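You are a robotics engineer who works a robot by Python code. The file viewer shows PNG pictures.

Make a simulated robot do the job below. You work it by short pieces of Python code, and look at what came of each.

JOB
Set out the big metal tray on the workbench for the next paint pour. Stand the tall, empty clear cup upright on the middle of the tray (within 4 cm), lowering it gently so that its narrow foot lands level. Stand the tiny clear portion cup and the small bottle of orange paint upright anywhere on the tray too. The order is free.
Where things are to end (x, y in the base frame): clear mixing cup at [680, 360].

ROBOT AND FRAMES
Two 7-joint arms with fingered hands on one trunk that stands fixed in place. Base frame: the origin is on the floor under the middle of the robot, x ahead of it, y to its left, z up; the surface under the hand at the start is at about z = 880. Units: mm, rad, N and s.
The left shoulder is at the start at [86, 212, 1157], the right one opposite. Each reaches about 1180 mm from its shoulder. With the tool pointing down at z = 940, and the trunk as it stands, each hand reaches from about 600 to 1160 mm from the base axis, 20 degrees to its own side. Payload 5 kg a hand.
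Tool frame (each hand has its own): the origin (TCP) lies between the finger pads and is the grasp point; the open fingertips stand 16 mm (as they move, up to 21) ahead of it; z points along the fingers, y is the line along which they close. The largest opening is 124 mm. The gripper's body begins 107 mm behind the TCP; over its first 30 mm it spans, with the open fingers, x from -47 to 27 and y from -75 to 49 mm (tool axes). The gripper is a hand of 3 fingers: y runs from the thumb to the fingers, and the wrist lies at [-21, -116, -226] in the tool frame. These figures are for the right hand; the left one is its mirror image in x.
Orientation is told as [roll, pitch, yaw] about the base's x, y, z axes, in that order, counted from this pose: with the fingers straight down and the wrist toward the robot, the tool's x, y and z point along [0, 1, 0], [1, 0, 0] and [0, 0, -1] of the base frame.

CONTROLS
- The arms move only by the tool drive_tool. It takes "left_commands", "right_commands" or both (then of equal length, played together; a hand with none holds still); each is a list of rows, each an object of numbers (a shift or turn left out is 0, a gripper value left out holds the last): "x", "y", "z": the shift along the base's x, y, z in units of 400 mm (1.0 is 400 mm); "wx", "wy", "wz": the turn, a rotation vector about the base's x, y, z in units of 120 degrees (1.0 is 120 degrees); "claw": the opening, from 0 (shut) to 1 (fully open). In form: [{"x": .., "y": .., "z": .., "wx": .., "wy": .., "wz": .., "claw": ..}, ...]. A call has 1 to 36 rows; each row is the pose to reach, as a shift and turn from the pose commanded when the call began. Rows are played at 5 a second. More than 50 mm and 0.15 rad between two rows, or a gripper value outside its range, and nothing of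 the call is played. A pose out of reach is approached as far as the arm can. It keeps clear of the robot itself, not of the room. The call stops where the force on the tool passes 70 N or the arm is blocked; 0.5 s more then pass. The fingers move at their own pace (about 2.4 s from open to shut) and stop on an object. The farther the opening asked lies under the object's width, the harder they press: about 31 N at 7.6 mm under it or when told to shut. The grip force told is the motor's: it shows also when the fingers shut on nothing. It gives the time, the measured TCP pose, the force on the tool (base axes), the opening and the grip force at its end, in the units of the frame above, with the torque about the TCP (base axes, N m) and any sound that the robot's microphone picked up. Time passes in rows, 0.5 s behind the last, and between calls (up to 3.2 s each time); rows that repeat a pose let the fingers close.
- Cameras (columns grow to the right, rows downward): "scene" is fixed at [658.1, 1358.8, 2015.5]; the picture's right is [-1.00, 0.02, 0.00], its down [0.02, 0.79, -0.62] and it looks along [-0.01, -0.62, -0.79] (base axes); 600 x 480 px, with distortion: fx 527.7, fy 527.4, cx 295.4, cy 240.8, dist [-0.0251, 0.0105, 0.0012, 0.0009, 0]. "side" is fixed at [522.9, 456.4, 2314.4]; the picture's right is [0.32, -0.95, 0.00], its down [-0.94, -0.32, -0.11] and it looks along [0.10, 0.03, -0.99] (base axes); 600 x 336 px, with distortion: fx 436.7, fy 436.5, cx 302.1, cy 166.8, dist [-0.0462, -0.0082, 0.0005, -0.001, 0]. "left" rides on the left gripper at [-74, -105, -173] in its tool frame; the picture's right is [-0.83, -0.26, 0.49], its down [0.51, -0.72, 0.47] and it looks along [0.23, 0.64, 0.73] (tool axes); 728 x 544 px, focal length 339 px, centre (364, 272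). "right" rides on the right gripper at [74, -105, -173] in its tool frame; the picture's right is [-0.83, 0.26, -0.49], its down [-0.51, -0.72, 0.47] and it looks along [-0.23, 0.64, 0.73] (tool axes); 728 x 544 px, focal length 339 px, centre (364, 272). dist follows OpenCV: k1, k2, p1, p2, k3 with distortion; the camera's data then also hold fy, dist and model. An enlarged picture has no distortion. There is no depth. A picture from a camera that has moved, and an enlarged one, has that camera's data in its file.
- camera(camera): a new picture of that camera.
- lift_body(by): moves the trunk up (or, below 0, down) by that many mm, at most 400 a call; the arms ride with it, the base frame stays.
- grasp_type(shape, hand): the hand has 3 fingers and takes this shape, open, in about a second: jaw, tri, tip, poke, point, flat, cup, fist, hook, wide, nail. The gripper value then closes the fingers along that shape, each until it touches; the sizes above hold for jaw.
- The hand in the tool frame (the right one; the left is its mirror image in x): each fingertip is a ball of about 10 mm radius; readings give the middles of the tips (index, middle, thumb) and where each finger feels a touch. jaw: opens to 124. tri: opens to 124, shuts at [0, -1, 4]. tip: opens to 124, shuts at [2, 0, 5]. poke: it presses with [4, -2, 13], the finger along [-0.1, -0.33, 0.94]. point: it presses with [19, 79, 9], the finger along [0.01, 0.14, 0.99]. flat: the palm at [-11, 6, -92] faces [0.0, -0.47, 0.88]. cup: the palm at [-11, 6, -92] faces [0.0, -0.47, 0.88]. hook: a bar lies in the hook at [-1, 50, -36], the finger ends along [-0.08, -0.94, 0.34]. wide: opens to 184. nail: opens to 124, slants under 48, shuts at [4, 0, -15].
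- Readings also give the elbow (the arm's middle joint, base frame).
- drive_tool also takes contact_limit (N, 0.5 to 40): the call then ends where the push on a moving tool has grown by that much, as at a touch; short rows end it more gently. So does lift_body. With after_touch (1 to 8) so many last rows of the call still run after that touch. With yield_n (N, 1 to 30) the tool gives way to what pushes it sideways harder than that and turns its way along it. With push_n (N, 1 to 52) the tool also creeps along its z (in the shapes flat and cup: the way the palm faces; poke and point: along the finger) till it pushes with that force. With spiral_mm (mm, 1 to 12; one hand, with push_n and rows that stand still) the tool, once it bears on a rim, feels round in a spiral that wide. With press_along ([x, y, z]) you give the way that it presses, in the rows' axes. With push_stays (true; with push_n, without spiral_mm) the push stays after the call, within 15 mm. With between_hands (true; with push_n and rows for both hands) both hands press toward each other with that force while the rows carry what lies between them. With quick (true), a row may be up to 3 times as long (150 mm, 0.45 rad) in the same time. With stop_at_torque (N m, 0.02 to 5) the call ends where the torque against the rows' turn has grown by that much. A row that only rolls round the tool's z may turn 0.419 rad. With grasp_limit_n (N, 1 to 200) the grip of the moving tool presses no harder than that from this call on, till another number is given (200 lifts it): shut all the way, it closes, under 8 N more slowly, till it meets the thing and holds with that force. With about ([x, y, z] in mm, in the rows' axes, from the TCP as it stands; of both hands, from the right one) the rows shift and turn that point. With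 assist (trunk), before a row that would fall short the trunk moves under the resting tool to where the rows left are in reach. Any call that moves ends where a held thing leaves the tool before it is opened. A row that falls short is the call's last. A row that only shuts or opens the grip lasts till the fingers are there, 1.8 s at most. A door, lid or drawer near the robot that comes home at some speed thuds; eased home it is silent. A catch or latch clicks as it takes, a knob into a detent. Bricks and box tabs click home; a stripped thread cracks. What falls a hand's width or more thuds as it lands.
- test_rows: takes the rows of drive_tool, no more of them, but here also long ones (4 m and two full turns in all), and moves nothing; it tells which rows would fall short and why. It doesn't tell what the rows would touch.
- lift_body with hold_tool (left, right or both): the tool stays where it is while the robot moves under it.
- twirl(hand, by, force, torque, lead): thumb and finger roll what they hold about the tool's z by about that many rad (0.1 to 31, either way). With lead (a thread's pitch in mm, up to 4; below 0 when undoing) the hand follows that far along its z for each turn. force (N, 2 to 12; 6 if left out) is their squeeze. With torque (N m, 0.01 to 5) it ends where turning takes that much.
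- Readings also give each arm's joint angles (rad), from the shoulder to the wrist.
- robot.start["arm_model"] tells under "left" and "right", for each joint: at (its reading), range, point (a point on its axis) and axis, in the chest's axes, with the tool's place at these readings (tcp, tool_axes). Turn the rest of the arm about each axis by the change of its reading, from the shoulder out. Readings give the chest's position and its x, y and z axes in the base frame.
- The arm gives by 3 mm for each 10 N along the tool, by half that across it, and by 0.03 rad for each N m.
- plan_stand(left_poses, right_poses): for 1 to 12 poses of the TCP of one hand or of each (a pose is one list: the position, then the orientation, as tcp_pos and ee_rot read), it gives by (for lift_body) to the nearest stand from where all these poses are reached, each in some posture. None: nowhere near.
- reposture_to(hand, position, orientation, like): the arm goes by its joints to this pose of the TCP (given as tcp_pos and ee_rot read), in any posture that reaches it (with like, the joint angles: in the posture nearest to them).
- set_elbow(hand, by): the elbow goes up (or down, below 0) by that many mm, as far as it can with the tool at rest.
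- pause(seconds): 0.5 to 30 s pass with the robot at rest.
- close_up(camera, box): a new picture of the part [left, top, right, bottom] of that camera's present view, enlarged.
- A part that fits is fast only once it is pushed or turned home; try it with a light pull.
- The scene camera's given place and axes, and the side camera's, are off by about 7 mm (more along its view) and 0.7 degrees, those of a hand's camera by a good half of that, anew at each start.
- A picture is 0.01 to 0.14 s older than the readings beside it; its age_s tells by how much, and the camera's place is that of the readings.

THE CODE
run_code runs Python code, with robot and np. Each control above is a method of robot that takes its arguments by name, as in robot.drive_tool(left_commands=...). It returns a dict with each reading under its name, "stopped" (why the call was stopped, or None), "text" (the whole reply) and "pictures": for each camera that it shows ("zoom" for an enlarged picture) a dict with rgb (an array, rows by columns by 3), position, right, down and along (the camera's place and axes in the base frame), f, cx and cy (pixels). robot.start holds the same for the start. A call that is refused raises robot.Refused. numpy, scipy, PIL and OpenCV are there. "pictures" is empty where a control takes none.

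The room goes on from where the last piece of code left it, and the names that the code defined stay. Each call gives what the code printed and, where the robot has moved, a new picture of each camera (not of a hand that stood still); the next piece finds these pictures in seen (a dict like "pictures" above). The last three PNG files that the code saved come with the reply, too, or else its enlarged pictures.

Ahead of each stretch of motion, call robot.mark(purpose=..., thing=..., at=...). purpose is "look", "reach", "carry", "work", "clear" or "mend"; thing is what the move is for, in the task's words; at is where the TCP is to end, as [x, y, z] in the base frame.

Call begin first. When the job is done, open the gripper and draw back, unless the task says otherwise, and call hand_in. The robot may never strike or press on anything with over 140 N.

Request:
begin()

```text
The code runs in /workdir/runs/start0.
time_s: 0.0
left_tcp_pos: [533.8, 560.5, 1172.5]
left_ee_rot: [0.001, 0.001, 0.002]
left_force: [-0.3, 0.0, -0.7]
left_wrist_torque: [-0.02, 0.01, 0.01]
left_opening: 123.4
left_grip_force: 0.2
left_shape: jaw
left_fingertips: [[-9.0, 71.5, 3.3], [15.3, 71.0, 5.1], [0.0, -72.1, 2.4]]
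left_joint angles: [0.597, 1.384, 0.719, 2.014, 1.473, -1.719, 0.321]
left_elbow: [116.5, 688.0, 1091.3]
right_tcp_pos: [756.7, 61.6, 1161.2]
right_ee_rot: [-0.001, 0.002, 0.0]
right_force: [0.1, 0.5, -0.7]
right_wrist_torque: [-0.03, -0.01, 0.01]
right_opening: 123.7
right_grip_force: 0.0
right_shape: jaw
right_fingertips: [[8.4, 71.3, 3.7], [-15.8, 72.1, 4.9], [0.6, -72.0, 2.1]]
right_joint angles: [2.004, 0.243, -0.885, 1.733, 0.81, -2.011, 1.038]
right_elbow: [555.8, -299.7, 1116.0]
trunk travel left (down, up): [-350.0, 213.0]
chest position: [69.0, -0.1, 1168.0]
chest axes: [[0.8428, 0.0, -0.5382], [0.0, 1.0, 0.0], [0.5382, 0.0, 0.8428]]
at 0 s; pictures: scene, right, left, side
```

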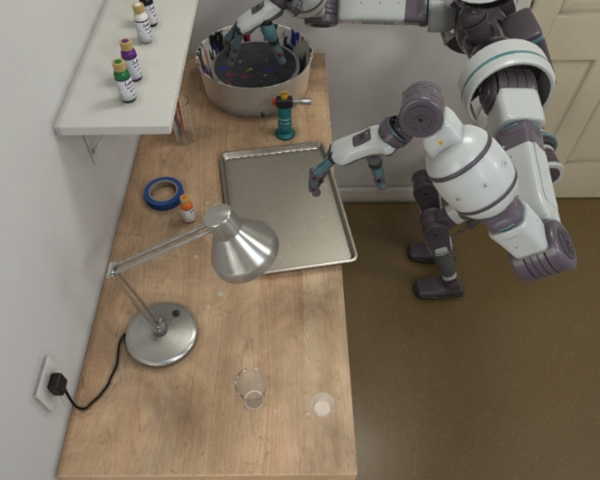

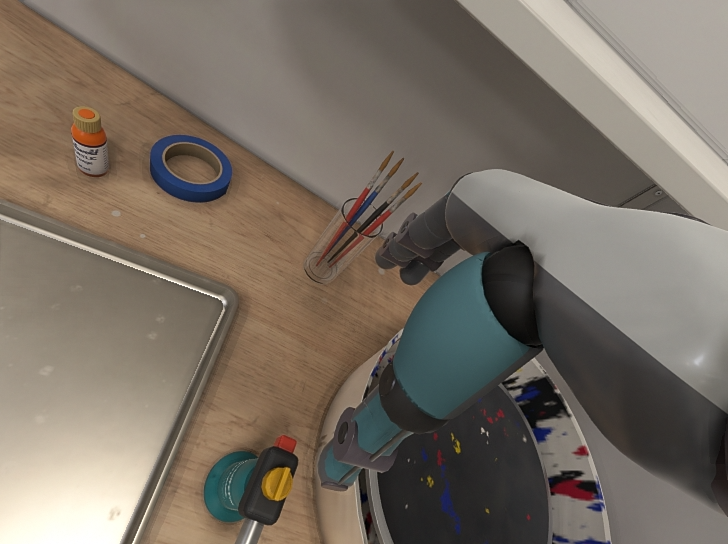

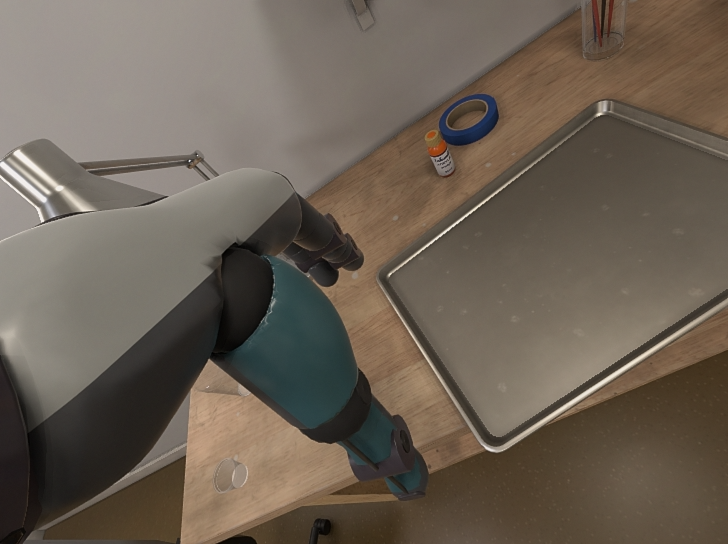

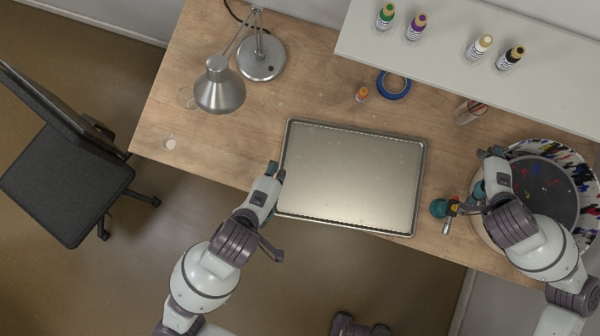

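```python
import pickle, json
print(robot.start.keys())
for k,v in robot.start['pictures'].items():
    print(k,{a:(b if a!='rgb' else b.shape) for a,b in v.items()})
print(json.dumps(robot.start['arm_model'],default=str))
from PIL import Image
z1=robot.close_up(camera='scene',box=[220,345,350,449])
Image.fromarray(z1['pictures']['zoom']['rgb']).save('a.png')
print({a:(b if a!='rgb' else b.shape) for a,b in z1['pictures']['zoom'].items()})
z2=robot.close_up(camera='side',box=[135,65,265,165])
Image.fromarray(z2['pictures']['zoom']['rgb']).save('b.png')
z3=robot.close_up(camera='scene',box=[130,160,260,264])
Image.fromarray(z3['pictures']['zoom']['rgb']).save('c.png')
```

```text
dict_keys(['stopped', 'text', 'time_s', 'left_tcp_pos', 'left_ee_rot', 'left_force', 'left_wrist_torque', 'left_opening', 'left_grip_force', 'left_shape', 'left_fingertips', 'left_joint angles', 'left_elbow', 'right_tcp_pos', 'right_ee_rot', 'right_force', 'right_wrist_torque', 'right_opening', 'right_grip_force', 'right_shape', 'right_fingertips', 'right_joint angles', 'right_elbow', 'trunk travel left (down, up)', 'chest position', 'chest axes', 'pictures', 'arm_model'])
scene {'position': array([ 658.1, 1358.8, 2015.5]), 'right': array([-0.9998,  0.0219,  0.    ]), 'down': array([ 0.0172,  0.7872, -0.6164]), 'along': array([-0.0135, -0.6163, -0.7874]), 'f': 527.7, 'cx': 295.4, 'cy': 240.8, 'fy': 527.4, 'dist': array([-0.0251,  0.0105,  0.0012,  0.0009,  0.    ]), 'model': 'radial', 'age_s': 0.113, 'rgb': (480, 600, 3)}
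right {'position': array([ 651.6,  134.8, 1334.9]), 'right': array([ 0.2609, -0.8308,  0.4916]), 'down': array([-0.7214, -0.5061, -0.4726]), 'along': array([ 0.6415, -0.2313, -0.7314]), 'f': 339.2, 'cx': 364.0, 'cy': 272.0, 'age_s': 0.037, 'rgb': (544, 728, 3)}
left {'position': array([ 428. ,  486.5, 1344.6]), 'right': array([-0.2606, -0.8306, -0.4922]), 'down': array([-0.7231,  0.5057, -0.4704]), 'along': array([ 0.6396,  0.2333, -0.7324]), 'f': 339.2, 'cx': 364.0, 'cy': 272.0, 'age_s': 0.03, 'rgb': (544, 728, 3)}
side {'position': array([ 522.9,  456.4, 2314.4]), 'right': array([ 0.3243, -0.9459,  0.    ]), 'down': array([-0.9405, -0.3225, -0.1073]), 'along': array([ 0.1015,  0.0348, -0.9942]), 'f': 436.7, 'cx': 302.1, 'cy': 166.8, 'fy': 436.5, 'dist': array([-0.0462, -0.0082,  0.0005, -0.001 ,  0.    ]), 'model': 'radial', 'age_s': 0.085, 'rgb': (336, 600, 3)}
{"left": {"at": [0.5969, 1.38405, 0.7189, 2.01446, 1.47253, -1.71967, 0.32044], "range": [[-1.15192, 2.96706], [-0.40143, 2.56563], [-2.56563, 2.56563], [0.03491, 2.51327], [-2.86234, 2.86234], [-2.00713, 2.00713], [-3.00197, 3.00197]], "point": [[20.0, 127.9, 0.0], [20.0, 211.7, 0.0], [35.0, 352.8, -22.0], [79.2, 686.2, -39.0], [113.3, 675.9, 102.4], [170.0, 582.4, 382.0], [221.5, 582.4, 362.8]], "axis": [[0.0, -1.0, 0.0], [0.8271, 0.0, 0.5621], [-0.1043, -0.9826, 0.1535], [0.9603, -0.1397, -0.2414], [-0.1888, 0.3114, -0.9313], [-0.1101, -0.9491, -0.2951], [-0.937, 0.0001, 0.3493]], "slides": [false, false, false, false, false, false, false], "tcp": [388.9, 561.1, 254.3], "tool_axes": [[0.0, 1.0, -0.0001], [0.8429, 0.0, 0.5381], [0.5381, -0.0001, -0.8429]]}, "right": {"at": [2.00277, 0.24225, -0.88418, 1.73294, 0.81053, -2.00992, 1.03847], "range": [[-1.15192, 2.96706], [-0.40143, 2.56563], [-2.56563, 2.56563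], [0.03491, 2.51327], [-2.86234, 2.86234], [-2.00713, 2.00713], [-3.00197, 3.00197]], "point": [[20.0, -128.0, 0.0], [20.0, -211.7, 0.0], [146.5, -246.2, 58.3], [438.3, -299.5, 217.9], [435.3, -193.5, 318.0], [363.8, 40.6, 491.9], [415.4, 40.6, 472.7]], "axis": [[0.0, -1.0, 0.0], [0.4187, 0.0, -0.9081], [0.8816, -0.2399, 0.4065], [-0.462, -0.6154, 0.6387], [-0.2381, 0.7797, 0.5791], [0.3008, -0.5078, 0.8073], [0.9371, 0.0, -0.3491]], "slides": [false, false, false, false, false, false, false], "tcp": [582.8, 62.0, 364.2], "tool_axes": [[0.0001, 1.0, 0.0003], [0.8428, -0.0003, 0.5383], [0.5383, 0.0002, -0.8428]]}}
{'position': array([ 658.1, 1358.8, 2015.5]), 'right': array([-0.9998,  0.0219,  0.    ]), 'down': array([ 0.0172,  0.7872, -0.6164]), 'along': array([-0.0135, -0.6163, -0.7874]), 'f': 2415.8, 'cx': 348.2, 'cy': -477.7, 'age_s': 0.113, 'rgb': (479, 600, 3)}
at 0 s; pictures: a.png, b.png, c.png
```

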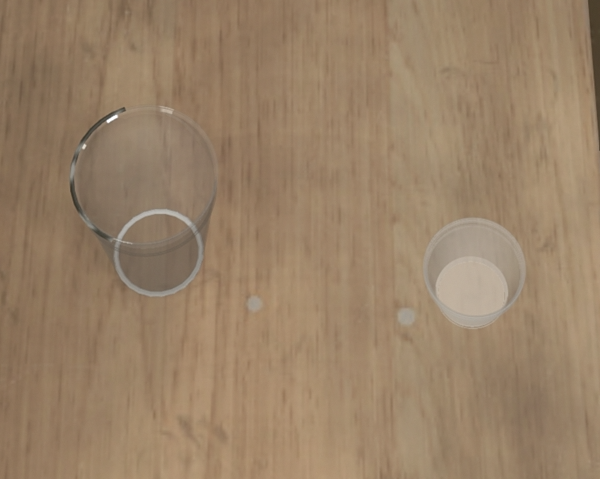

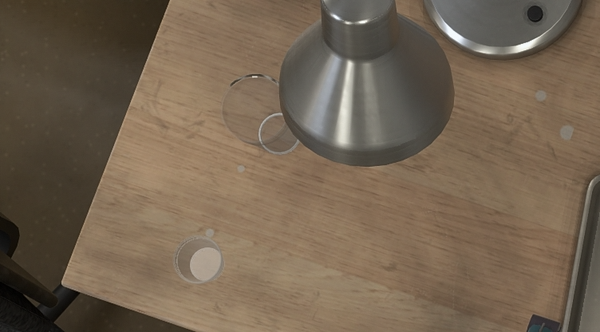

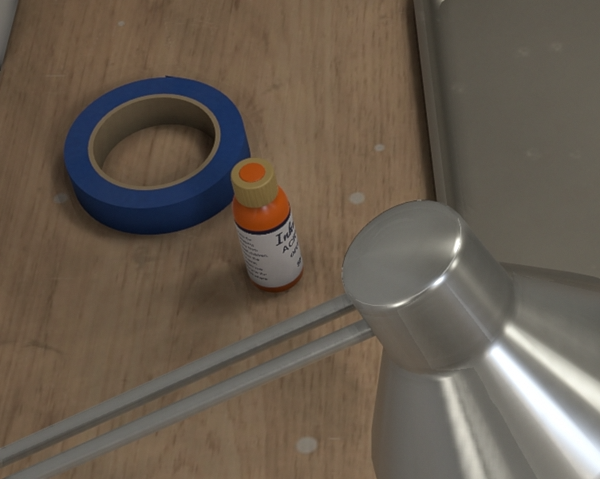

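```python
import cv2
def ray(p,u,v):
    if 'dist' in p and p.get('dist') is not None:
        K=np.array([[p['f'],0,p['cx']],[0,p.get('fy',p['f']),p['cy']],[0,0,1]])
        xy=cv2.undistortPoints(np.array([[[u,v]]],float),K,np.array(p['dist'],float))[0,0]
    else:
        xy=[(u-p['cx'])/p['f'],(v-p['cy'])/p['f']]
    d=np.array(p['right'])*xy[0]+np.array(p['down'])*xy[1]+np.array(p['along'])
    return np.array(p['position'],float),d/np.linalg.norm(d)
def onz(p,u,v,z=880):
    o,d=ray(p,u,v); return o+d*(z-o[2])/d[2]
def tri(obs):
    A=np.zeros((3,3));b=np.zeros(3)
    for p,u,v in obs:
        o,d=ray(p,u,v);M=np.eye(3)-np.outer(d,d);A+=M;b+=M@o
    X=np.linalg.solve(A,b)
    res=[]
    for p,u,v in obs:
        o,d=ray(p,u,v);res.append(round(float(np.linalg.norm(np.cross(X-o,d))),1))
    return X.round(1),res
def proj(p,X):
    X=np.atleast_2d(np.array(X,float))-np.array(p['position'])
    x=X@np.array(p['right']);y=X@np.array(p['down']);z=X@np.array(p['along'])
    a=x/z;b=y/z
    if 'dist' in p and p.get('dist') is not None:
        k1,k2,p1,p2,k3=p['dist'];r2=a*a+b*b;s=1+k1*r2+k2*r2*r2
        a,b=a*s+2*p1*a*b+p2*(r2+2*a*a), b*s+p1*(r2+2*b*b)+2*p2*a*b
    return np.stack([p['f']*a+p['cx'],p.get('fy',p['f'])*b+p['cy']],1)
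P0=robot.start['pictures']
Z1=z1['pictures']['zoom'];Z2=z2['pictures']['zoom'];Z3=z3['pictures']['zoom']
print('cup base',tri([(Z1,158.5,252.5),(Z2,279,133)]), onz(Z1,158.5,252.5),onz(Z2,279,133))
print('cup top',tri([(Z1,144,175),(Z2,257,109)]))
print('small base',tri([(Z1,472,286),(Z2,205.5,264)]),onz(Z1,472,286),onz(Z2,205.5,264))
print('small top',tri([(Z1,474.5,267),(Z2,199,260)]))
print('spot',tri([(Z1,254,304),(Z2,241,169)]),tri([(Z1,406,317),(Z2,209.5,232.5)]))
print('bottle top',tri([(Z3,252,172),(P0['right'],86,113),(P0['left'],431,135)]))
for nm,(a,b) in {'c1':((221,153),(423,140)),'c2':((322,143),(414,238)),'c3':((357,260),(273,215))}.items():
    print(nm,tri([(P0['scene'],*a),(P0['side'],*b)]))
def zoom(cam,box,name=None):
    z=robot.close_up(camera=cam,box=box)['pictures']['zoom']
    if name: Image.fromarray(z['rgb']).save(name)
    return z
Z4=zoom('left',[170,430,290,520],'a.png')
Z5=zoom('side',[150,60,330,160],'b.png')
Z6=zoom('scene',[90,180,310,380],'c.png')
```

```text
cup base (array([743.6, 918.5, 889.4]), [4.3, 4.3]) [739.9732399  915.56737019 880.        ] [749.381638  921.1949438 880.       ]
cup top (array([744.6, 917.5, 978.9]), [4.3, 4.3])
small base (array([594.1, 940. , 894. ]), [3.7, 3.7]) [589.55073871 935.3288561  880.        ] [598.45623347 944.16974408 880.        ]
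small top (array([594.2, 939.6, 917.2]), [4.0, 4.0])
spot (array([697.3, 943.2, 885.5]), [3.7, 3.7]) (array([625.7, 950.7, 884.8]), [3.9, 3.9])
bottle top (array([937. , 401.4, 982.3]), [6.3, 9.2, 9.7])
c1 (array([864.5, 165.3, 929.9]), [8.3, 8.3])
c2 (array([556.4,  91.6, 897.5]), [10.0, 10.0])
c3 (array([483.5, 545.4, 890.8]), [5.5, 5.5])
at 0 s; pictures: a.png, b.png, c.png
```

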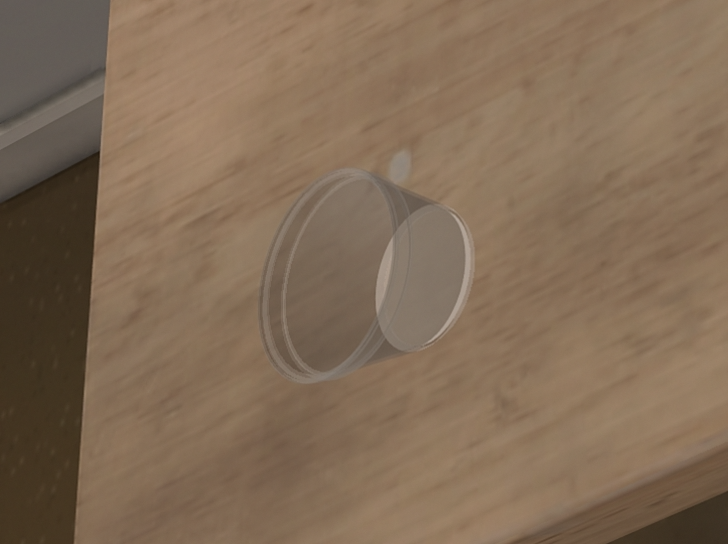

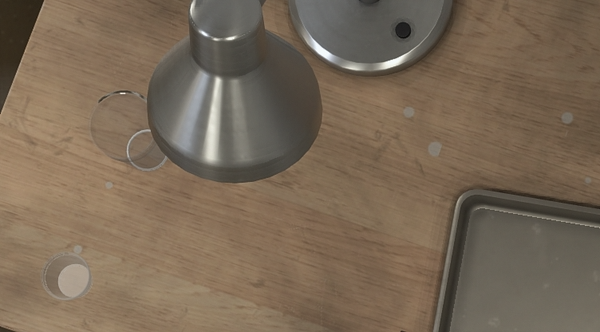

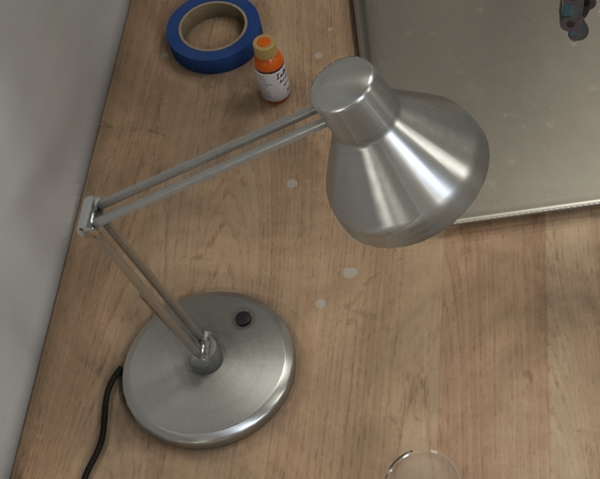

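```python
Za=zoom('scene',[130,120,370,312],'a.png')
Zb=zoom('side',[255,70,495,250],'b.png')
Zc=zoom('left',[340,60,728,350],'c.png')
```

```text
at 0 s; pictures: a.png, b.png, c.png
```

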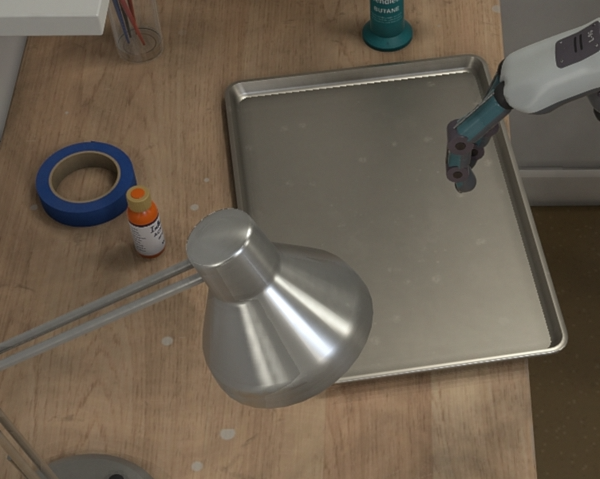

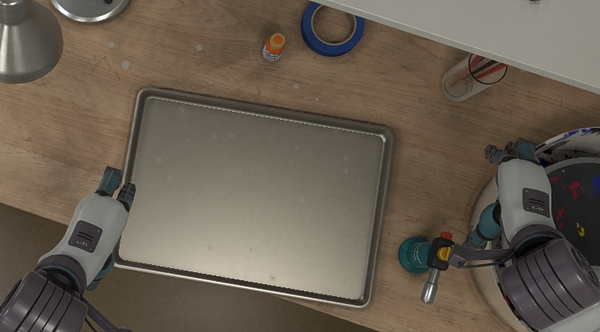

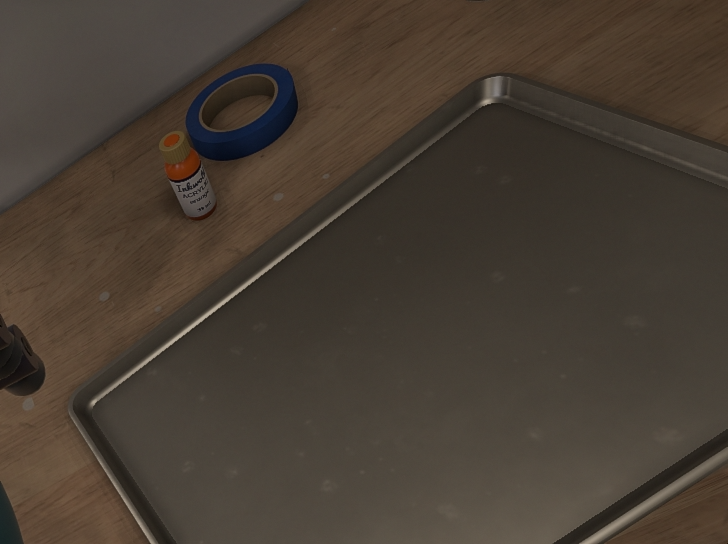

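```python
from scipy.optimize import least_squares
from scipy.spatial.transform import Rotation as Rot
Zr=zoom('right',[40,80,280,260],'a.png')
Zl=zoom('left',[0,110,240,290],'b.png')
Zs=zoom('side',[170,0,330,125],'c.png')
```

```text
at 0 s; pictures: a.png, b.png, c.png
```

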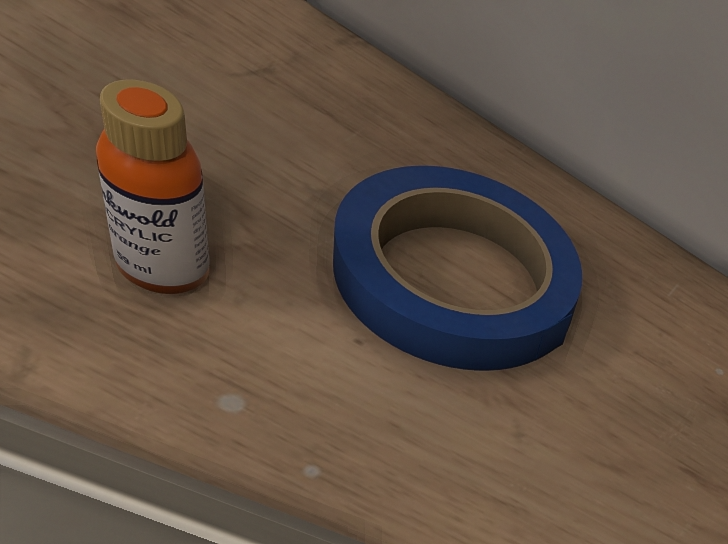

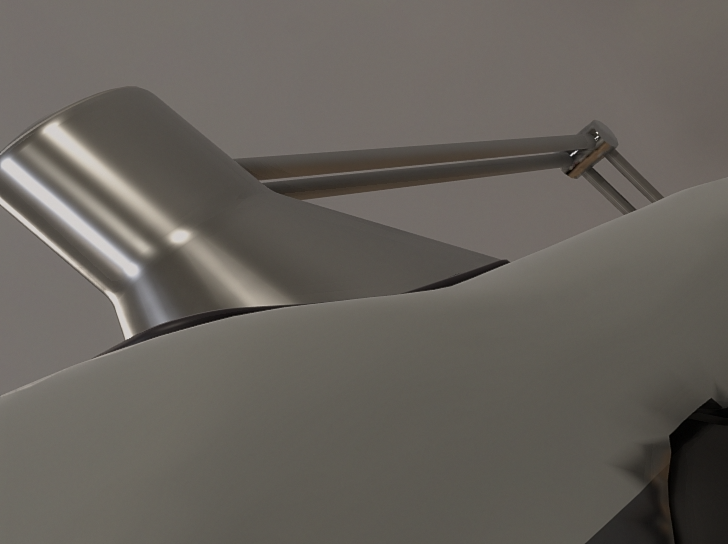

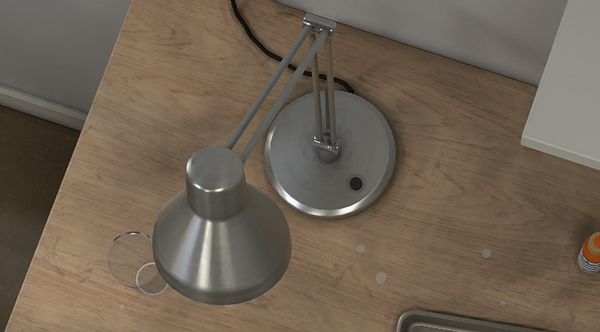

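```python
pts={
'S1':[('scene',Z3,357,198),('side',Zb,295,86),('left',Zc,278,197),('right',Zr,231,403)],
'S2':[('scene',Z3,379,147),('left',Zc,326,176),('right',Zr,311,471)],
'S3':[('scene',Z3,307,445),('side',Z5,567,118),('left',Zc,103,296)],
'S4':[('scene',Z6,349,272),('side',Z5,434,149),('left',Zc,28,404)],
'S5':[('scene',Z6,320,303),('side',Z2,540,96)],
'S6':[('scene',Z1,406,317),('side',Z2,209.5,232.5),('left',Z4,400,163)],
'S7':[('scene',Z1,254,304),('side',Z2,241,169)],
'btop':[('scene',Z3,252,172),('side',Zb,277,41),('left',Zc,172,140),('right',Zr,141,101)],
'cupb':[('scene',Z1,158.5,252.5),('side',Z2,279,133)],
'smb':[('scene',Z1,472,286),('side',Z2,205.5,264),('left',Z4,424,278)],
'smt':[('scene',Z1,474.5,267),('side',Z2,199,260),('left',Z4,335,276)],
'lampbtn':[('scene',Z6,243,318),('side',Z5,403,30)],
'lampelbow':[('scene',Z6,89,216),('side',Zs,319,22),('left',Zl,590,150)],
'tape':[('scene',Z3,155,141),('right',Zr,462,251),('left',Zc,239,102)],
}
cams=['scene','side','left','right']
def adj(p,c):
    R=Rot.from_rotvec(c[3:]).as_matrix()
    q=dict(p);q['position']=np.array(p['position'])+c[:3]
    for k in('right','down','along'):q[k]=R@np.array(p[k])
    return q
names=list(pts)
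X0=np.array([tri([(p,u,v) for c,p,u,v in pts[n]])[0] for n in names])
def fun(x):
    C=x[:24].reshape(4,6);X=x[24:-1].reshape(-1,3);zt=x[-1];r=[]
    for i,c in enumerate(cams):
        s=1 if i<2 else .55
        r+=list(C[i,:3]/(5*s));r+=list(C[i,3:]/(0.009*s))
    for n,Xi in zip(names,X):
        for c,p,u,v in pts[n]:
            r+=list((proj(adj(p,C[cams.index(c)]),Xi)[0]-[u,v])/(1.2 if n[0]=='S' or n=='btop' else 2.5))
        if n[0]=='S': r.append((Xi[2]-zt)/0.5)
    r.append((zt-880)/3)
    return np.array(r)
s=least_squares(fun,np.r_[np.zeros(24),X0.ravel(),880])
C=s.x[:24].reshape(4,6);print(C.round(3),s.x[-1],s.cost)
for n,Xi in zip(names,s.x[24:-1].reshape(-1,3)):print(n,Xi.round(1))
CA={c:C[i] for i,c in enumerate(cams)}
A=lambda c,p:adj(p,CA[c])
print('cup top',tri([(A('scene',Z1),144,175),(A('side',Z2),257,109)]))
print('lamp top',tri([(A('scene',Z6),343,82),(A('side',Zs),214,168)]))
print('lamp rim',tri([(A('scene',Z6),409,176),(A('side',Zs),222,244)]))
for nm,uv in {'a':(229,84),'b':(485,58),'c':(566,349)}.items(): print(nm,onz(A('scene',Za),*uv,z=905))
for nm,uv in {'d':(140,89),'a':(394,131),'b':(368,307),'c':(112,262)}.items(): print(nm,onz(A('side',Zb),*uv,z=905))
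print('edge',onz(A('scene',P0['scene']),357,475),onz(A('scene',P0['scene']),327,60),onz(A('scene',P0['scene']),56,475))
print('shelf corner',tri([(A('scene',P0['scene']),172,126),(A('side',P0['side']),335,52)]))
```

```text
[[ 1.466e+00  2.916e+00  1.775e+00  7.000e-03 -3.000e-03  1.000e-02]
 [-3.830e-01  5.230e-01 -2.198e+00  6.000e-03  1.000e-03 -4.000e-03]
 [ 1.955e+00 -1.113e+00  1.607e+00 -3.000e-03 -3.000e-03 -0.000e+00]
 [-2.282e+00  7.200e-02 -1.638e+00 -1.000e-03  4.000e-03  2.000e-03]] 880.1882008189666 10.31524595088197
S1 [905.  342.5 880.1]
S2 [894.5 299.4 880.2]
S3 [917.  534.3 880.3]
S4 [844.  651.8 880.2]
S5 [871.5 689.1 880.2]
S6 [630.7 960.7 880.2]
S7 [702.4 953.6 880.1]
btop [948.  404.3 973. ]
cupb [748.7 928.7 882.1]
smb [597.6 948.5 884.5]
smt [597.6 949.8 913.5]
lampbtn [944.6 718.6 902.7]
lampelbow [1022.   765.3 1153.5]
tape [1029.6  315.6  905.4]
cup top (array([749.8, 927.1, 972.4]), [0.4, 0.4])
lamp top (array([ 790.4,  765.7, 1323.4]), [1.4, 1.4])
lamp rim (array([ 751. ,  767.3, 1209.2]), [1.2, 1.2])
a [875.2044     162.44899175 905.        ]
b [558.01263868 119.9859029  905.        ]
c [493.82282467 568.54608025 905.        ]
d [804.75859575 608.81530165 905.        ]
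a [877.56892442 152.94214765 905.        ]
b [564.80320127 105.22693318 905.        ]
c [495.1882187  555.00393444 905.        ]
edge [ 534.18667472 1087.3362859   880.        ] [ 524.5248867  -363.66762974  880.        ] [1148.64166576 1081.44814088  880.        ]
shelf corner (array([ 907.8,  511.6, 1307.7]), [3.1, 3.1])
at 0 s; pictures: none, as the robot has not moved
```

```python
Zh=zoom('side',[160,150,310,310],'a.png')
Zh2=zoom('scene',[290,60,540,260],'b.png')
R0=np.array([[0,1,0],[1,0,0],[0,0,-1]],float).T
def Rrpy(r,p,y): return Rot.from_euler('xyz',[r,p,y])
state={'pos':np.array(robot.start['left_tcp_pos']),'rot':Rrpy(*robot.start['left_ee_rot']),'last':robot.start}
def row(pos,rot,claw=None,base=None):
    bp,br=base if base else (state['pos'],state['rot'])
    d=(np.array(pos)-bp)/400;w=(rot*br.inv()).as_rotvec()/np.radians(120)
    r=dict(x=float(d[0]),y=float(d[1]),z=float(d[2]),wx=float(w[0]),wy=float(w[1]),wz=float(w[2]))
    if claw is not None:r['claw']=float(np.clip(claw,0,1))
    return r
for yaw in (0,8,15):
    rr=Rrpy(0,0,np.radians(yaw))
    t=robot.test_rows(left_commands=[row([580,780,1060],rr),row([749,928,1000],rr),row([749,928,950],rr),row([660,880,990],rr),row([680,360,1000],Rrpy(0,0,0)),row([680,360,950],Rrpy(0,0,0))])
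    print(yaw,t['text'],[k for k in t])
```

```text
0 every row is in reach
left fingertips at the last pose, as now bent (base frame): [[751.0, 351.0, 947.0], [751.0, 376.0, 946.0], [608.0, 361.0, 948.0]] ['stopped', 'text', 'every row is in reach', 'left fingertips at the last pose, as now bent (base frame)', 'pictures']
8 every row is in reach
left fingertips at the last pose, as now bent (base frame): [[751.0, 351.0, 947.0], [751.0, 376.0, 946.0], [608.0, 361.0, 948.0]] ['stopped', 'text', 'every row is in reach', 'left fingertips at the last pose, as now bent (base frame)', 'pictures']
15 every row is in reach
left fingertips at the last pose, as now bent (base frame): [[751.0, 351.0, 947.0], [751.0, 376.0, 946.0], [608.0, 361.0, 948.0]] ['stopped', 'text', 'every row is in reach', 'left fingertips at the last pose, as now bent (base frame)', 'pictures']
at 0 s; pictures: scene, side, a.png, b.png
```

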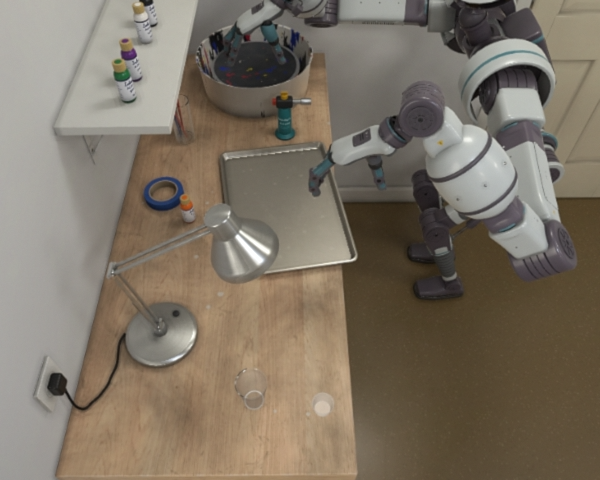

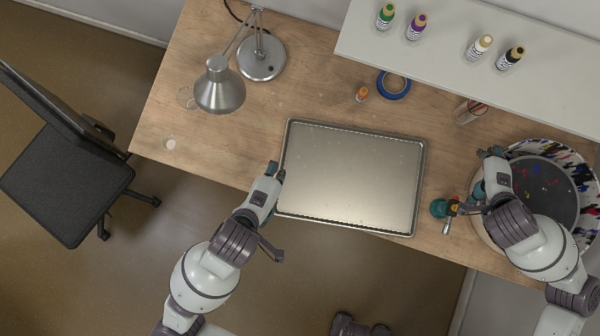

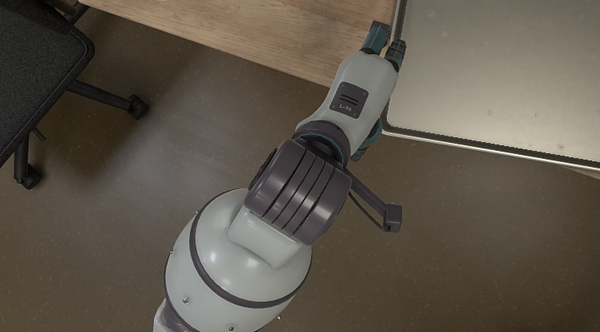

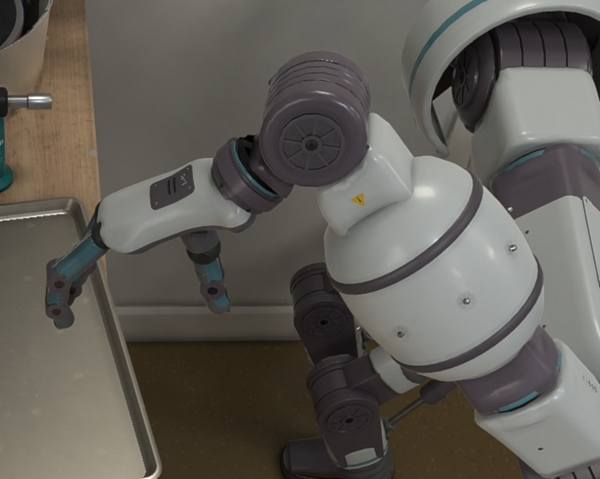

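```python
from scipy.interpolate import CubicSpline, PchipInterpolator
AM=robot.start['arm_model']['left']
def fk(q,rd=None):
    rd=rd or state['last']
    Rc=np.array(rd['chest axes']).T;pc=np.array(rd['chest position'])
    R=np.eye(3);t=np.zeros(3);P=[]
    for i in range(7):
        p=np.array(AM['point'][i]);a=np.array(AM['axis'][i]);a=a/np.linalg.norm(a)
        P.append(Rc@(R@p+t)+pc)
        Ri=Rot.from_rotvec(a*(q[i]-AM['at'][i])).as_matrix()
        t=R@(p-Ri@p)+t;R=R@Ri
    return Rc@(R@np.array(AM['tcp'])+t)+pc, Rc@R@np.array(AM['tool_axes']).T, np.array(P)
lo,hi=np.array(AM['range']).T
def ik(pos,rot,q0):
    Rt=rot.as_matrix()@R0
    def f(q):
        p,R,_=fk(q)
        return np.r_[p-pos,300*Rot.from_matrix(R@Rt.T).as_rotvec(),3*(q-q0)]
    return least_squares(f,np.clip(q0,lo+1e-3,hi-1e-3),bounds=(lo,hi)).x
# lamp points
ax=np.array([790.4,765.7,1323.4])-np.array([751,767.3,1209.2]);L=np.linalg.norm(ax);ax/=L
e1=np.cross(ax,[0,1,0]);e1/=np.linalg.norm(e1);e2=np.cross(ax,e1)
LP=[]
for h,r in [(-20,0),(-20,35),(-18,68),(0,68),(20,58),(40,46),(60,34),(80,28),(100,28),(L,28)]:
    for a in np.linspace(0,2*np.pi,36,endpoint=False): LP.append(np.array([751,767.3,1209.2])+ax*h+r*(e1*np.cos(a)+e2*np.sin(a)))
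LP=np.array(LP)
SH=np.array([[x,y,z] for x in (905,950,1000) for y in np.arange(-200,516,15) for z in (1285,1308)])
def spheres(q):
    p,R,P=fk(q);S=[]
    for nm,c,r in [('cam',(-74,-105,-173),26),('brk',(-30,-85,-170),25),('flange',(21,-70,-165),42),('hand',(10,-35,-125),42),('hand2',(5,10,-100),40),('knuckle',(3,45,-70),35),('fing',(3,70,-30),28),('tip',(3,72,4),24),('thumb',(0,-70,-40),22),('ttip',(0,-72,2),13)]:
        S.append((nm,p+R@np.array(c),r))
    w=P[5];e=P[3];S.append(('wrist',w,60))
    d=(e-w)/np.linalg.norm(e-w)
    for s_,r in [(80,55),(150,80),(210,80),(300,60),(443,65)]:S.append(('fore%d'%s_,w+d*s_,r))
    return S
def check(poses,obst=None):
    q=np.array(state['last']['left_joint angles']);out=[]
    for pos,rot,cl in poses:
        q=ik(pos,rot,q);S=spheres(q)
        m=min((np.linalg.norm(LP-c,axis=1).min()-r,nm) for nm,c,r in S)
        m2=min((np.linalg.norm(SH-c,axis=1).min()-r,nm) for nm,c,r in S)
        out.append((pos.round(0),round(m[0]),m[1],round(m2[0]),fk(q)[2][3].round(0),q.round(2)))
    return out
def plan(wps,step=40,astep=0.11,claw0=None,ease=(True,True)):
    # wps: list of (pos,(roll,pitch,yaw) deg,claw)
    c0=claw0 if claw0 is not None else state.get('claw',1.0)
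    V=[np.r_[state['pos'],state['rot'].as_euler('xyz'),c0]]
    for p,e,c in wps: V.append(np.r_[p,np.radians(e),V[-1][6] if c is None else c])
    V=np.array(V,float)
    d=np.maximum(np.linalg.norm(np.diff(V[:,:3],axis=0),axis=1),1e-3)
    s_=np.r_[0,np.cumsum(np.sqrt(d))]
    F=PchipInterpolator(s_,V)
    ss=np.linspace(0,s_[-1],2000);W=F(ss)
    dl=np.maximum(np.linalg.norm(np.diff(W[:,:3],axis=0),axis=1)/step,np.linalg.norm(np.diff(W[:,3:6],axis=0),axis=1)/astep)+1e-9
    l=np.r_[0,np.cumsum(dl)];T=l[-1]
    ramp=min(3.0,max(T,1.5))
    n=int(np.ceil(T+ramp*(0.5*ease[0]+0.5*ease[1])))
    tt=np.linspace(0,n,2001);v=np.ones_like(tt)
    if ease[0]:v=np.minimum(v,np.sin(np.clip(tt/ramp,0,1)*np.pi/2)**1.5+1e-3)
    if ease[1]:v=np.minimum(v,np.sin(np.clip((n-tt)/ramp,0,1)*np.pi/2)**1.5+1e-3)
    u=np.r_[0,np.cumsum((v[1:]+v[:-1])/2)];u*=T/u[-1]
    out=[]
    for k in range(1,n+1):
        w=F(np.interp(np.interp(k,tt,u),l,ss))
        out.append((w[:3],Rrpy(*w[3:6]),float(w[6])))
    return out
def show(r):
    for k in ('stopped','time_s','left_tcp_pos','left_ee_rot','left_force','left_wrist_torque','left_opening','left_grip_force','left_fingertips','left_joint angles','left_elbow','chest position'):
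        print(k,r.get(k))
    print([l for l in r['text'].split('\n') if not l.startswith(('left_','right_','time_s','chest','trunk'))])
    print([ (k,v) for k,v in r.items() if 'touch' in k or 'sound' in k])
def run(poses,**kw):
    r=robot.drive_tool(left_commands=[row(p,R,c) for p,R,c in poses],**kw)
    state['last']=r
    if r['stopped']:
        state['pos']=np.array(r['left_tcp_pos']);state['rot']=Rrpy(*r['left_ee_rot'])
    else:
        state['pos']=np.array(poses[-1][0]);state['rot']=poses[-1][1]
    if poses[-1][2] is not None: state['claw']=poses[-1][2]
    show(r);return r
pl=plan([((570,760,1075),(0,-5,6),0.93),((660,890,1022),(0,-10,10),0.87),((738,925,1008),(0,-10,10),0.85)])
for o in check(pl+[(np.array([749,928,980.]),Rrpy(0,-0.05,0.17),1),(np.array([749,928,950.]),Rrpy(0,0,0.17),1),(np.array([735,920,975.]),Rrpy(0,0,0.17),1),(np.array([690,870,990.]),Rrpy(0,0,0.17),1),(np.array([660,780,1000.]),Rrpy(0,0,0.1),1)]):print(*o)
print(robot.test_rows(left_commands=[row(*p) for p in pl])['text'])
```

```text
[ 534.  565. 1170.] 150 fing 291 [ 115.  685. 1088.] [ 0.59  1.37  0.72  2.01  1.46 -1.72  0.31]
[ 534.  584. 1160.] 134 fing 298 [ 114.  683. 1071.] [ 0.59  1.34  0.74  1.99  1.43 -1.73  0.27]
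[ 537.  614. 1145.] 112 fing 310 [ 112.  678. 1049.] [ 0.57  1.29  0.77  1.96  1.38 -1.73  0.21]
[ 541.  646. 1129.] 93 fing 324 [ 110.  674. 1032.] [ 0.55  1.25  0.78  1.91  1.33 -1.72  0.14]
[ 547.  678. 1113.] 80 knuckle 340 [ 108.  671. 1020.] [ 0.54  1.23  0.79  1.85  1.3  -1.69  0.08]
[ 555.  710. 1098.] 68 knuckle 357 [ 106.  668. 1012.] [ 0.54  1.21  0.79  1.79  1.27 -1.65  0.02]
[ 564.  742. 1083.] 63 knuckle 373 [ 106.  667. 1008.] [ 0.53  1.2   0.78  1.72  1.25 -1.6  -0.04]
[ 575.  773. 1069.] 64 knuckle 391 [ 108.  667. 1008.] [ 0.54  1.2   0.76  1.65  1.23 -1.54 -0.09]
[ 589.  804. 1056.] 69 knuckle 408 [ 111.  668. 1012.] [ 0.56  1.21  0.72  1.56  1.23 -1.47 -0.14]
[ 607.  833. 1045.] 74 knuckle 423 [ 118.  671. 1021.] [ 0.59  1.24  0.65  1.47  1.24 -1.38 -0.18]
[ 628.  860. 1034.] 79 hand2 437 [ 127.  674. 1036.] [ 0.65  1.27  0.54  1.37  1.27 -1.29 -0.21]
[ 653.  885. 1024.] 82 hand2 448 [ 145.  676. 1053.] [ 0.8   1.3   0.35  1.25  1.31 -1.22 -0.26]
[ 682.  904. 1016.] 84 hand2 445 [ 189.  668. 1051.] [ 1.09  1.26  0.13  1.11  1.25 -1.23 -0.34]
[ 712.  919. 1010.] 83 cam 435 [ 235.  655. 1052.] [ 1.33  1.19 -0.    0.97  1.17 -1.24 -0.42]
[ 733.  924. 1008.] 69 cam 426 [ 264.  646. 1058.] [ 1.45  1.14 -0.07  0.88  1.12 -1.24 -0.46]
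[ 738.  925. 1008.] 65 cam 424 [ 271.  644. 1060.] [ 1.48  1.13 -0.08  0.86  1.11 -1.24 -0.48]
[749. 928. 980.] 55 cam 414 [ 316.  626. 1085.] [ 1.69  1.06 -0.2   0.65  0.99 -1.3  -0.55]
[749. 928. 950.] 71 cam 419 [ 327.  620. 1085.] [ 1.71  1.04 -0.23  0.58  0.96 -1.3  -0.58]
[735. 920. 975.] 57 cam 412 [ 307.  630. 1078.] [ 1.65  1.08 -0.21  0.71  0.99 -1.35 -0.51]
[690. 870. 990.] 71 cam 403 [ 226.  656. 1043.] [ 1.25  1.19  0.    1.1   1.11 -1.4  -0.29]
[ 660.  780. 1000.] 64 hand 371 [ 185.  655. 1002.] [ 0.95  1.16  0.29  1.44  1.12 -1.51 -0.15]
every row is in reach
left fingertips at the last pose, as now bent (base frame): [[809.0, 929.0, 1017.0], [805.0, 953.0, 1016.0], [669.0, 913.0, 994.0]]
at 0 s; pictures: scene, side
```

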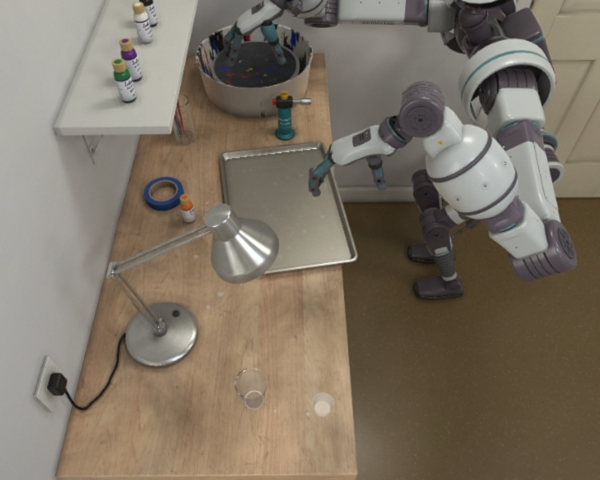

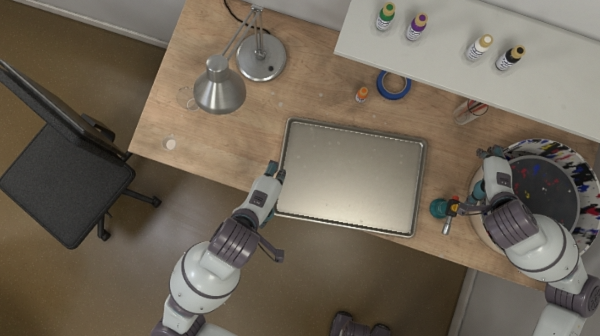

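```python
robot.mark(purpose='reach',thing='tall clear cup',at=[749,928,950])
r=run(pl)
```

```text
stopped None
time_s 4.2
left_tcp_pos [739.6, 926.4, 1008.8]
left_ee_rot [-0.003, -0.175, 0.177]
left_force [0.5, 0.0, -0.1]
left_wrist_torque [0.03, 0.04, 0.0]
left_opening 104.7
left_grip_force 0.1
left_fingertips [[-7.6, 63.2, 4.9], [14.6, 63.5, 4.8], [-0.4, -63.7, 2.4]]
left_joint angles [1.496, 1.155, -0.145, 0.848, 1.155, -1.218, -0.466]
left_elbow [267.7, 648.5, 1068.6]
chest position [67.9, -0.1, 1168.9]
["left joints allow a turn about the tool's z of: [0.349, -2.094]"]
[]
at 4 s; pictures: scene, left, side
```

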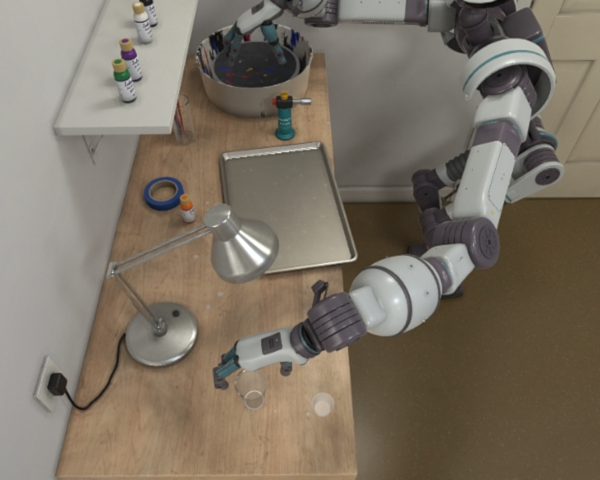

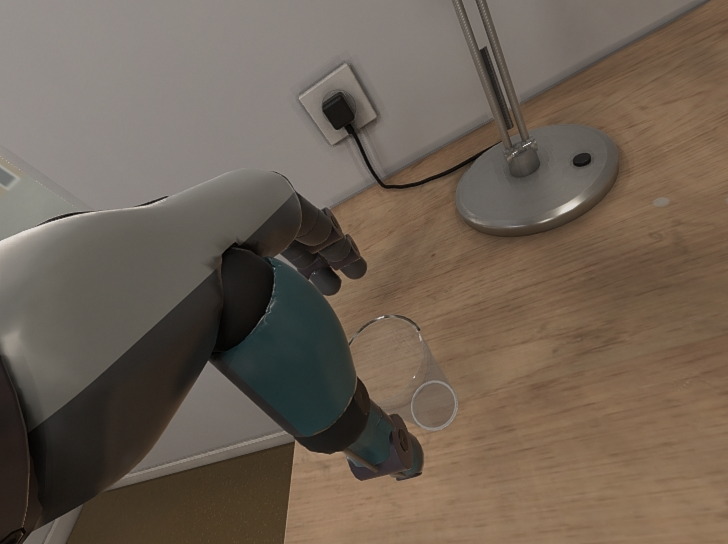

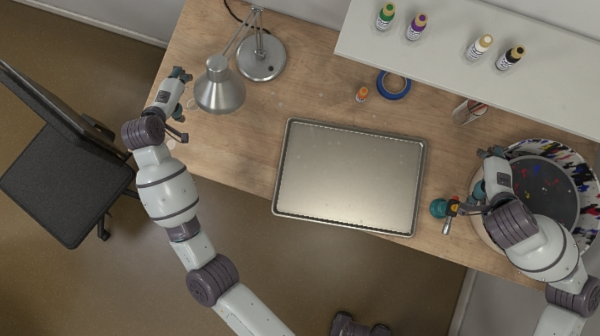

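```python
from PIL import ImageDraw
def circ(c,r,n=48):
    a=np.linspace(0,2*np.pi,n);return np.c_[c[0]+r*np.cos(a),c[1]+r*np.sin(a),np.full(n,c[2])]
def overlay(p,items,name,gain=1.0):
    im=Image.fromarray(np.clip(p['rgb']*gain,0,255).astype(np.uint8));d=ImageDraw.Draw(im)
    for X,col in items:
        for u,v in proj(p,X): d.ellipse([u-1,v-1,u+1,v+1],fill=col)
    im.save(name)
def handadj(p,rd=None):
    # carry the fitted offset of the left camera (made at the start pose) along with the hand
    B=lambda q:np.array([q['right'],q['down'],q['along']]).T
    M=B(p)@B(P0['left']).T
    return adj(p,np.r_[M@CA['left'][:3],M@CA['left'][3:]])
H1=zoom('left',[320,300,500,440])
S1=zoom('scene',[200,330,330,434])
it=[(circ((749,928,881),22),'red'),(circ((749,928,972.5),33.3),'lime')]
tp,TR,_=fk(np.array(r['left_joint angles']))
TRm=Rrpy(*r['left_ee_rot']).as_matrix()@R0
tips=np.array(r['left_tcp_pos'])+np.array(r['left_fingertips'])@TRm.T
overlay(H1,it,'a.png');overlay(A('scene',S1),it+[(tips,'yellow')],'b.png')
print(tips, tp)
print(proj(seen['left'],[[871.5,689.1,880.2],[944.6,718.6,902.7]]),proj(handadj(seen['left']),[[871.5,689.1,880.2],[944.6,718.6,902.7]]))
```

```text
[[ 803.03904283  930.0119375  1015.0009477 ]
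 [ 799.415171    951.91628198 1015.08606966]
 [ 678.33576707  915.02789088  995.34716025]] [ 737.16813419  925.97364686 1008.24251234]
[[660.92496615 195.80077549]
 [581.63942823 153.89765669]] [[660.75618794 200.95112251]
 [581.60061101 158.54928551]]
at 4 s; pictures: a.png, b.png
```

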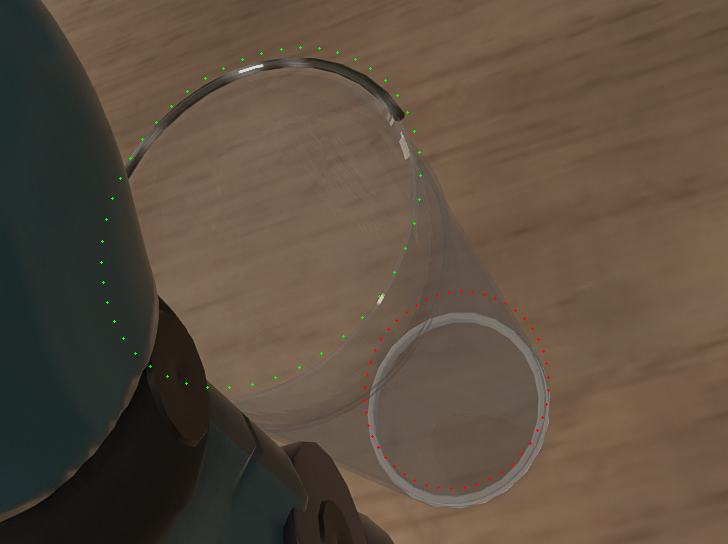

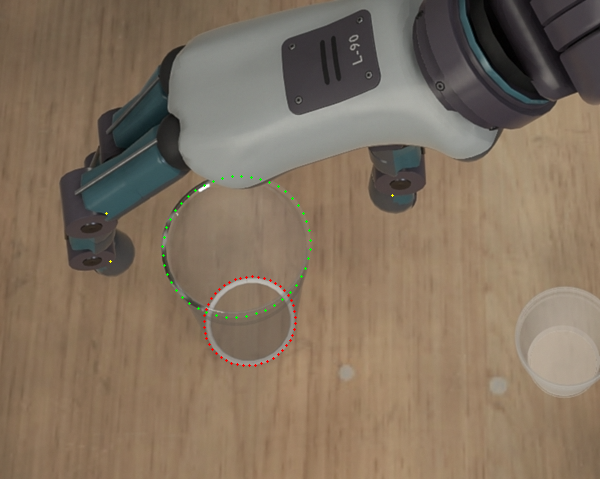

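```python
H2=zoom('left',[280,220,520,500])
def sph(p,c,r):
    d=c-p['position'];d/=np.linalg.norm(d);a=np.cross(d,[0,0,1.]);a/=np.linalg.norm(a);b=np.cross(d,a)
    t=np.linspace(0,2*np.pi,24);return c+r*(np.outer(np.cos(t),a)+np.outer(np.sin(t),b))
overlay(handadj(H1),it,'a.png')
overlay(handadj(H2),it+[(sph(H2,t,10),'yellow') for t in tips],'b.png',1.5)
print(onz(handadj(H1),459,409,881.5),onz(H1,459,409,881.5))
```

```text
[747.31416203 926.74807694 881.5       ] [743.39233764 927.46595562 881.5       ]
at 4 s; pictures: a.png, b.png
```

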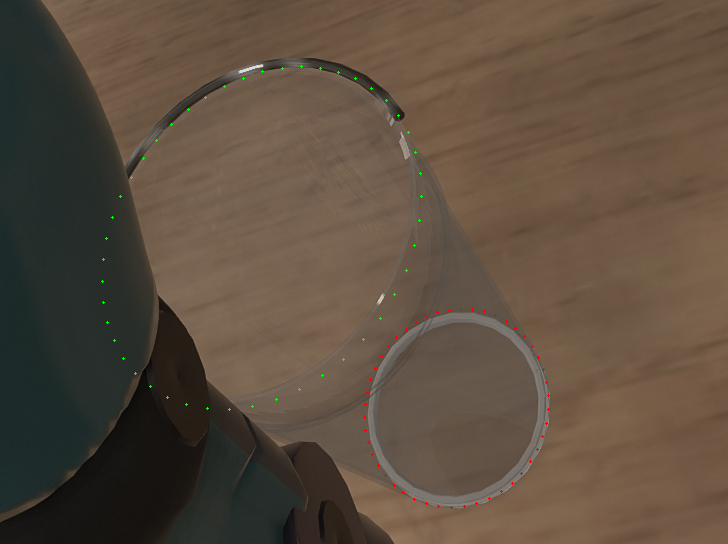

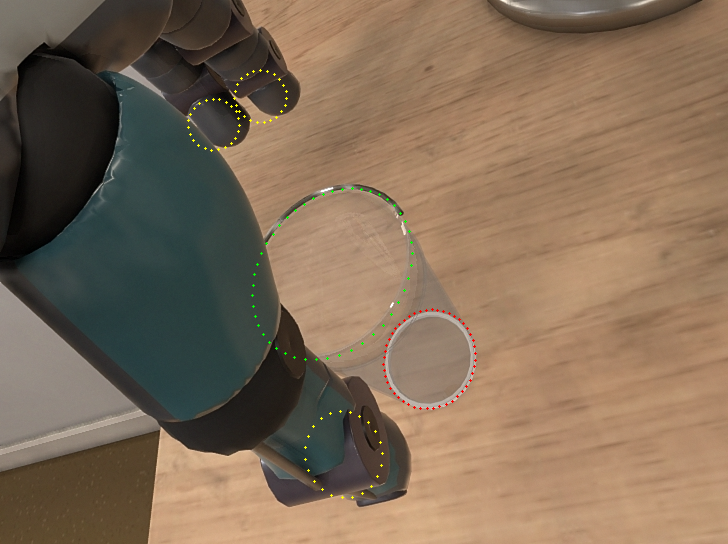

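```python
H3=zoom('left',[290,230,390,305])
overlay(handadj(H3),[(sph(H3,t,10),'yellow') for t in tips],'a.png',1.8)
H4=zoom('left',[330,400,450,490])
overlay(handadj(H4),[(sph(H4,t,10),'yellow') for t in tips],'b.png',1.8)
S2=zoom('scene',[205,335,305,415])
overlay(A('scene',S2),[(sph(S2,t,10),'yellow') for t in tips],'c.png',1.3)
```

```text
at 4 s; pictures: a.png, b.png, c.png
```

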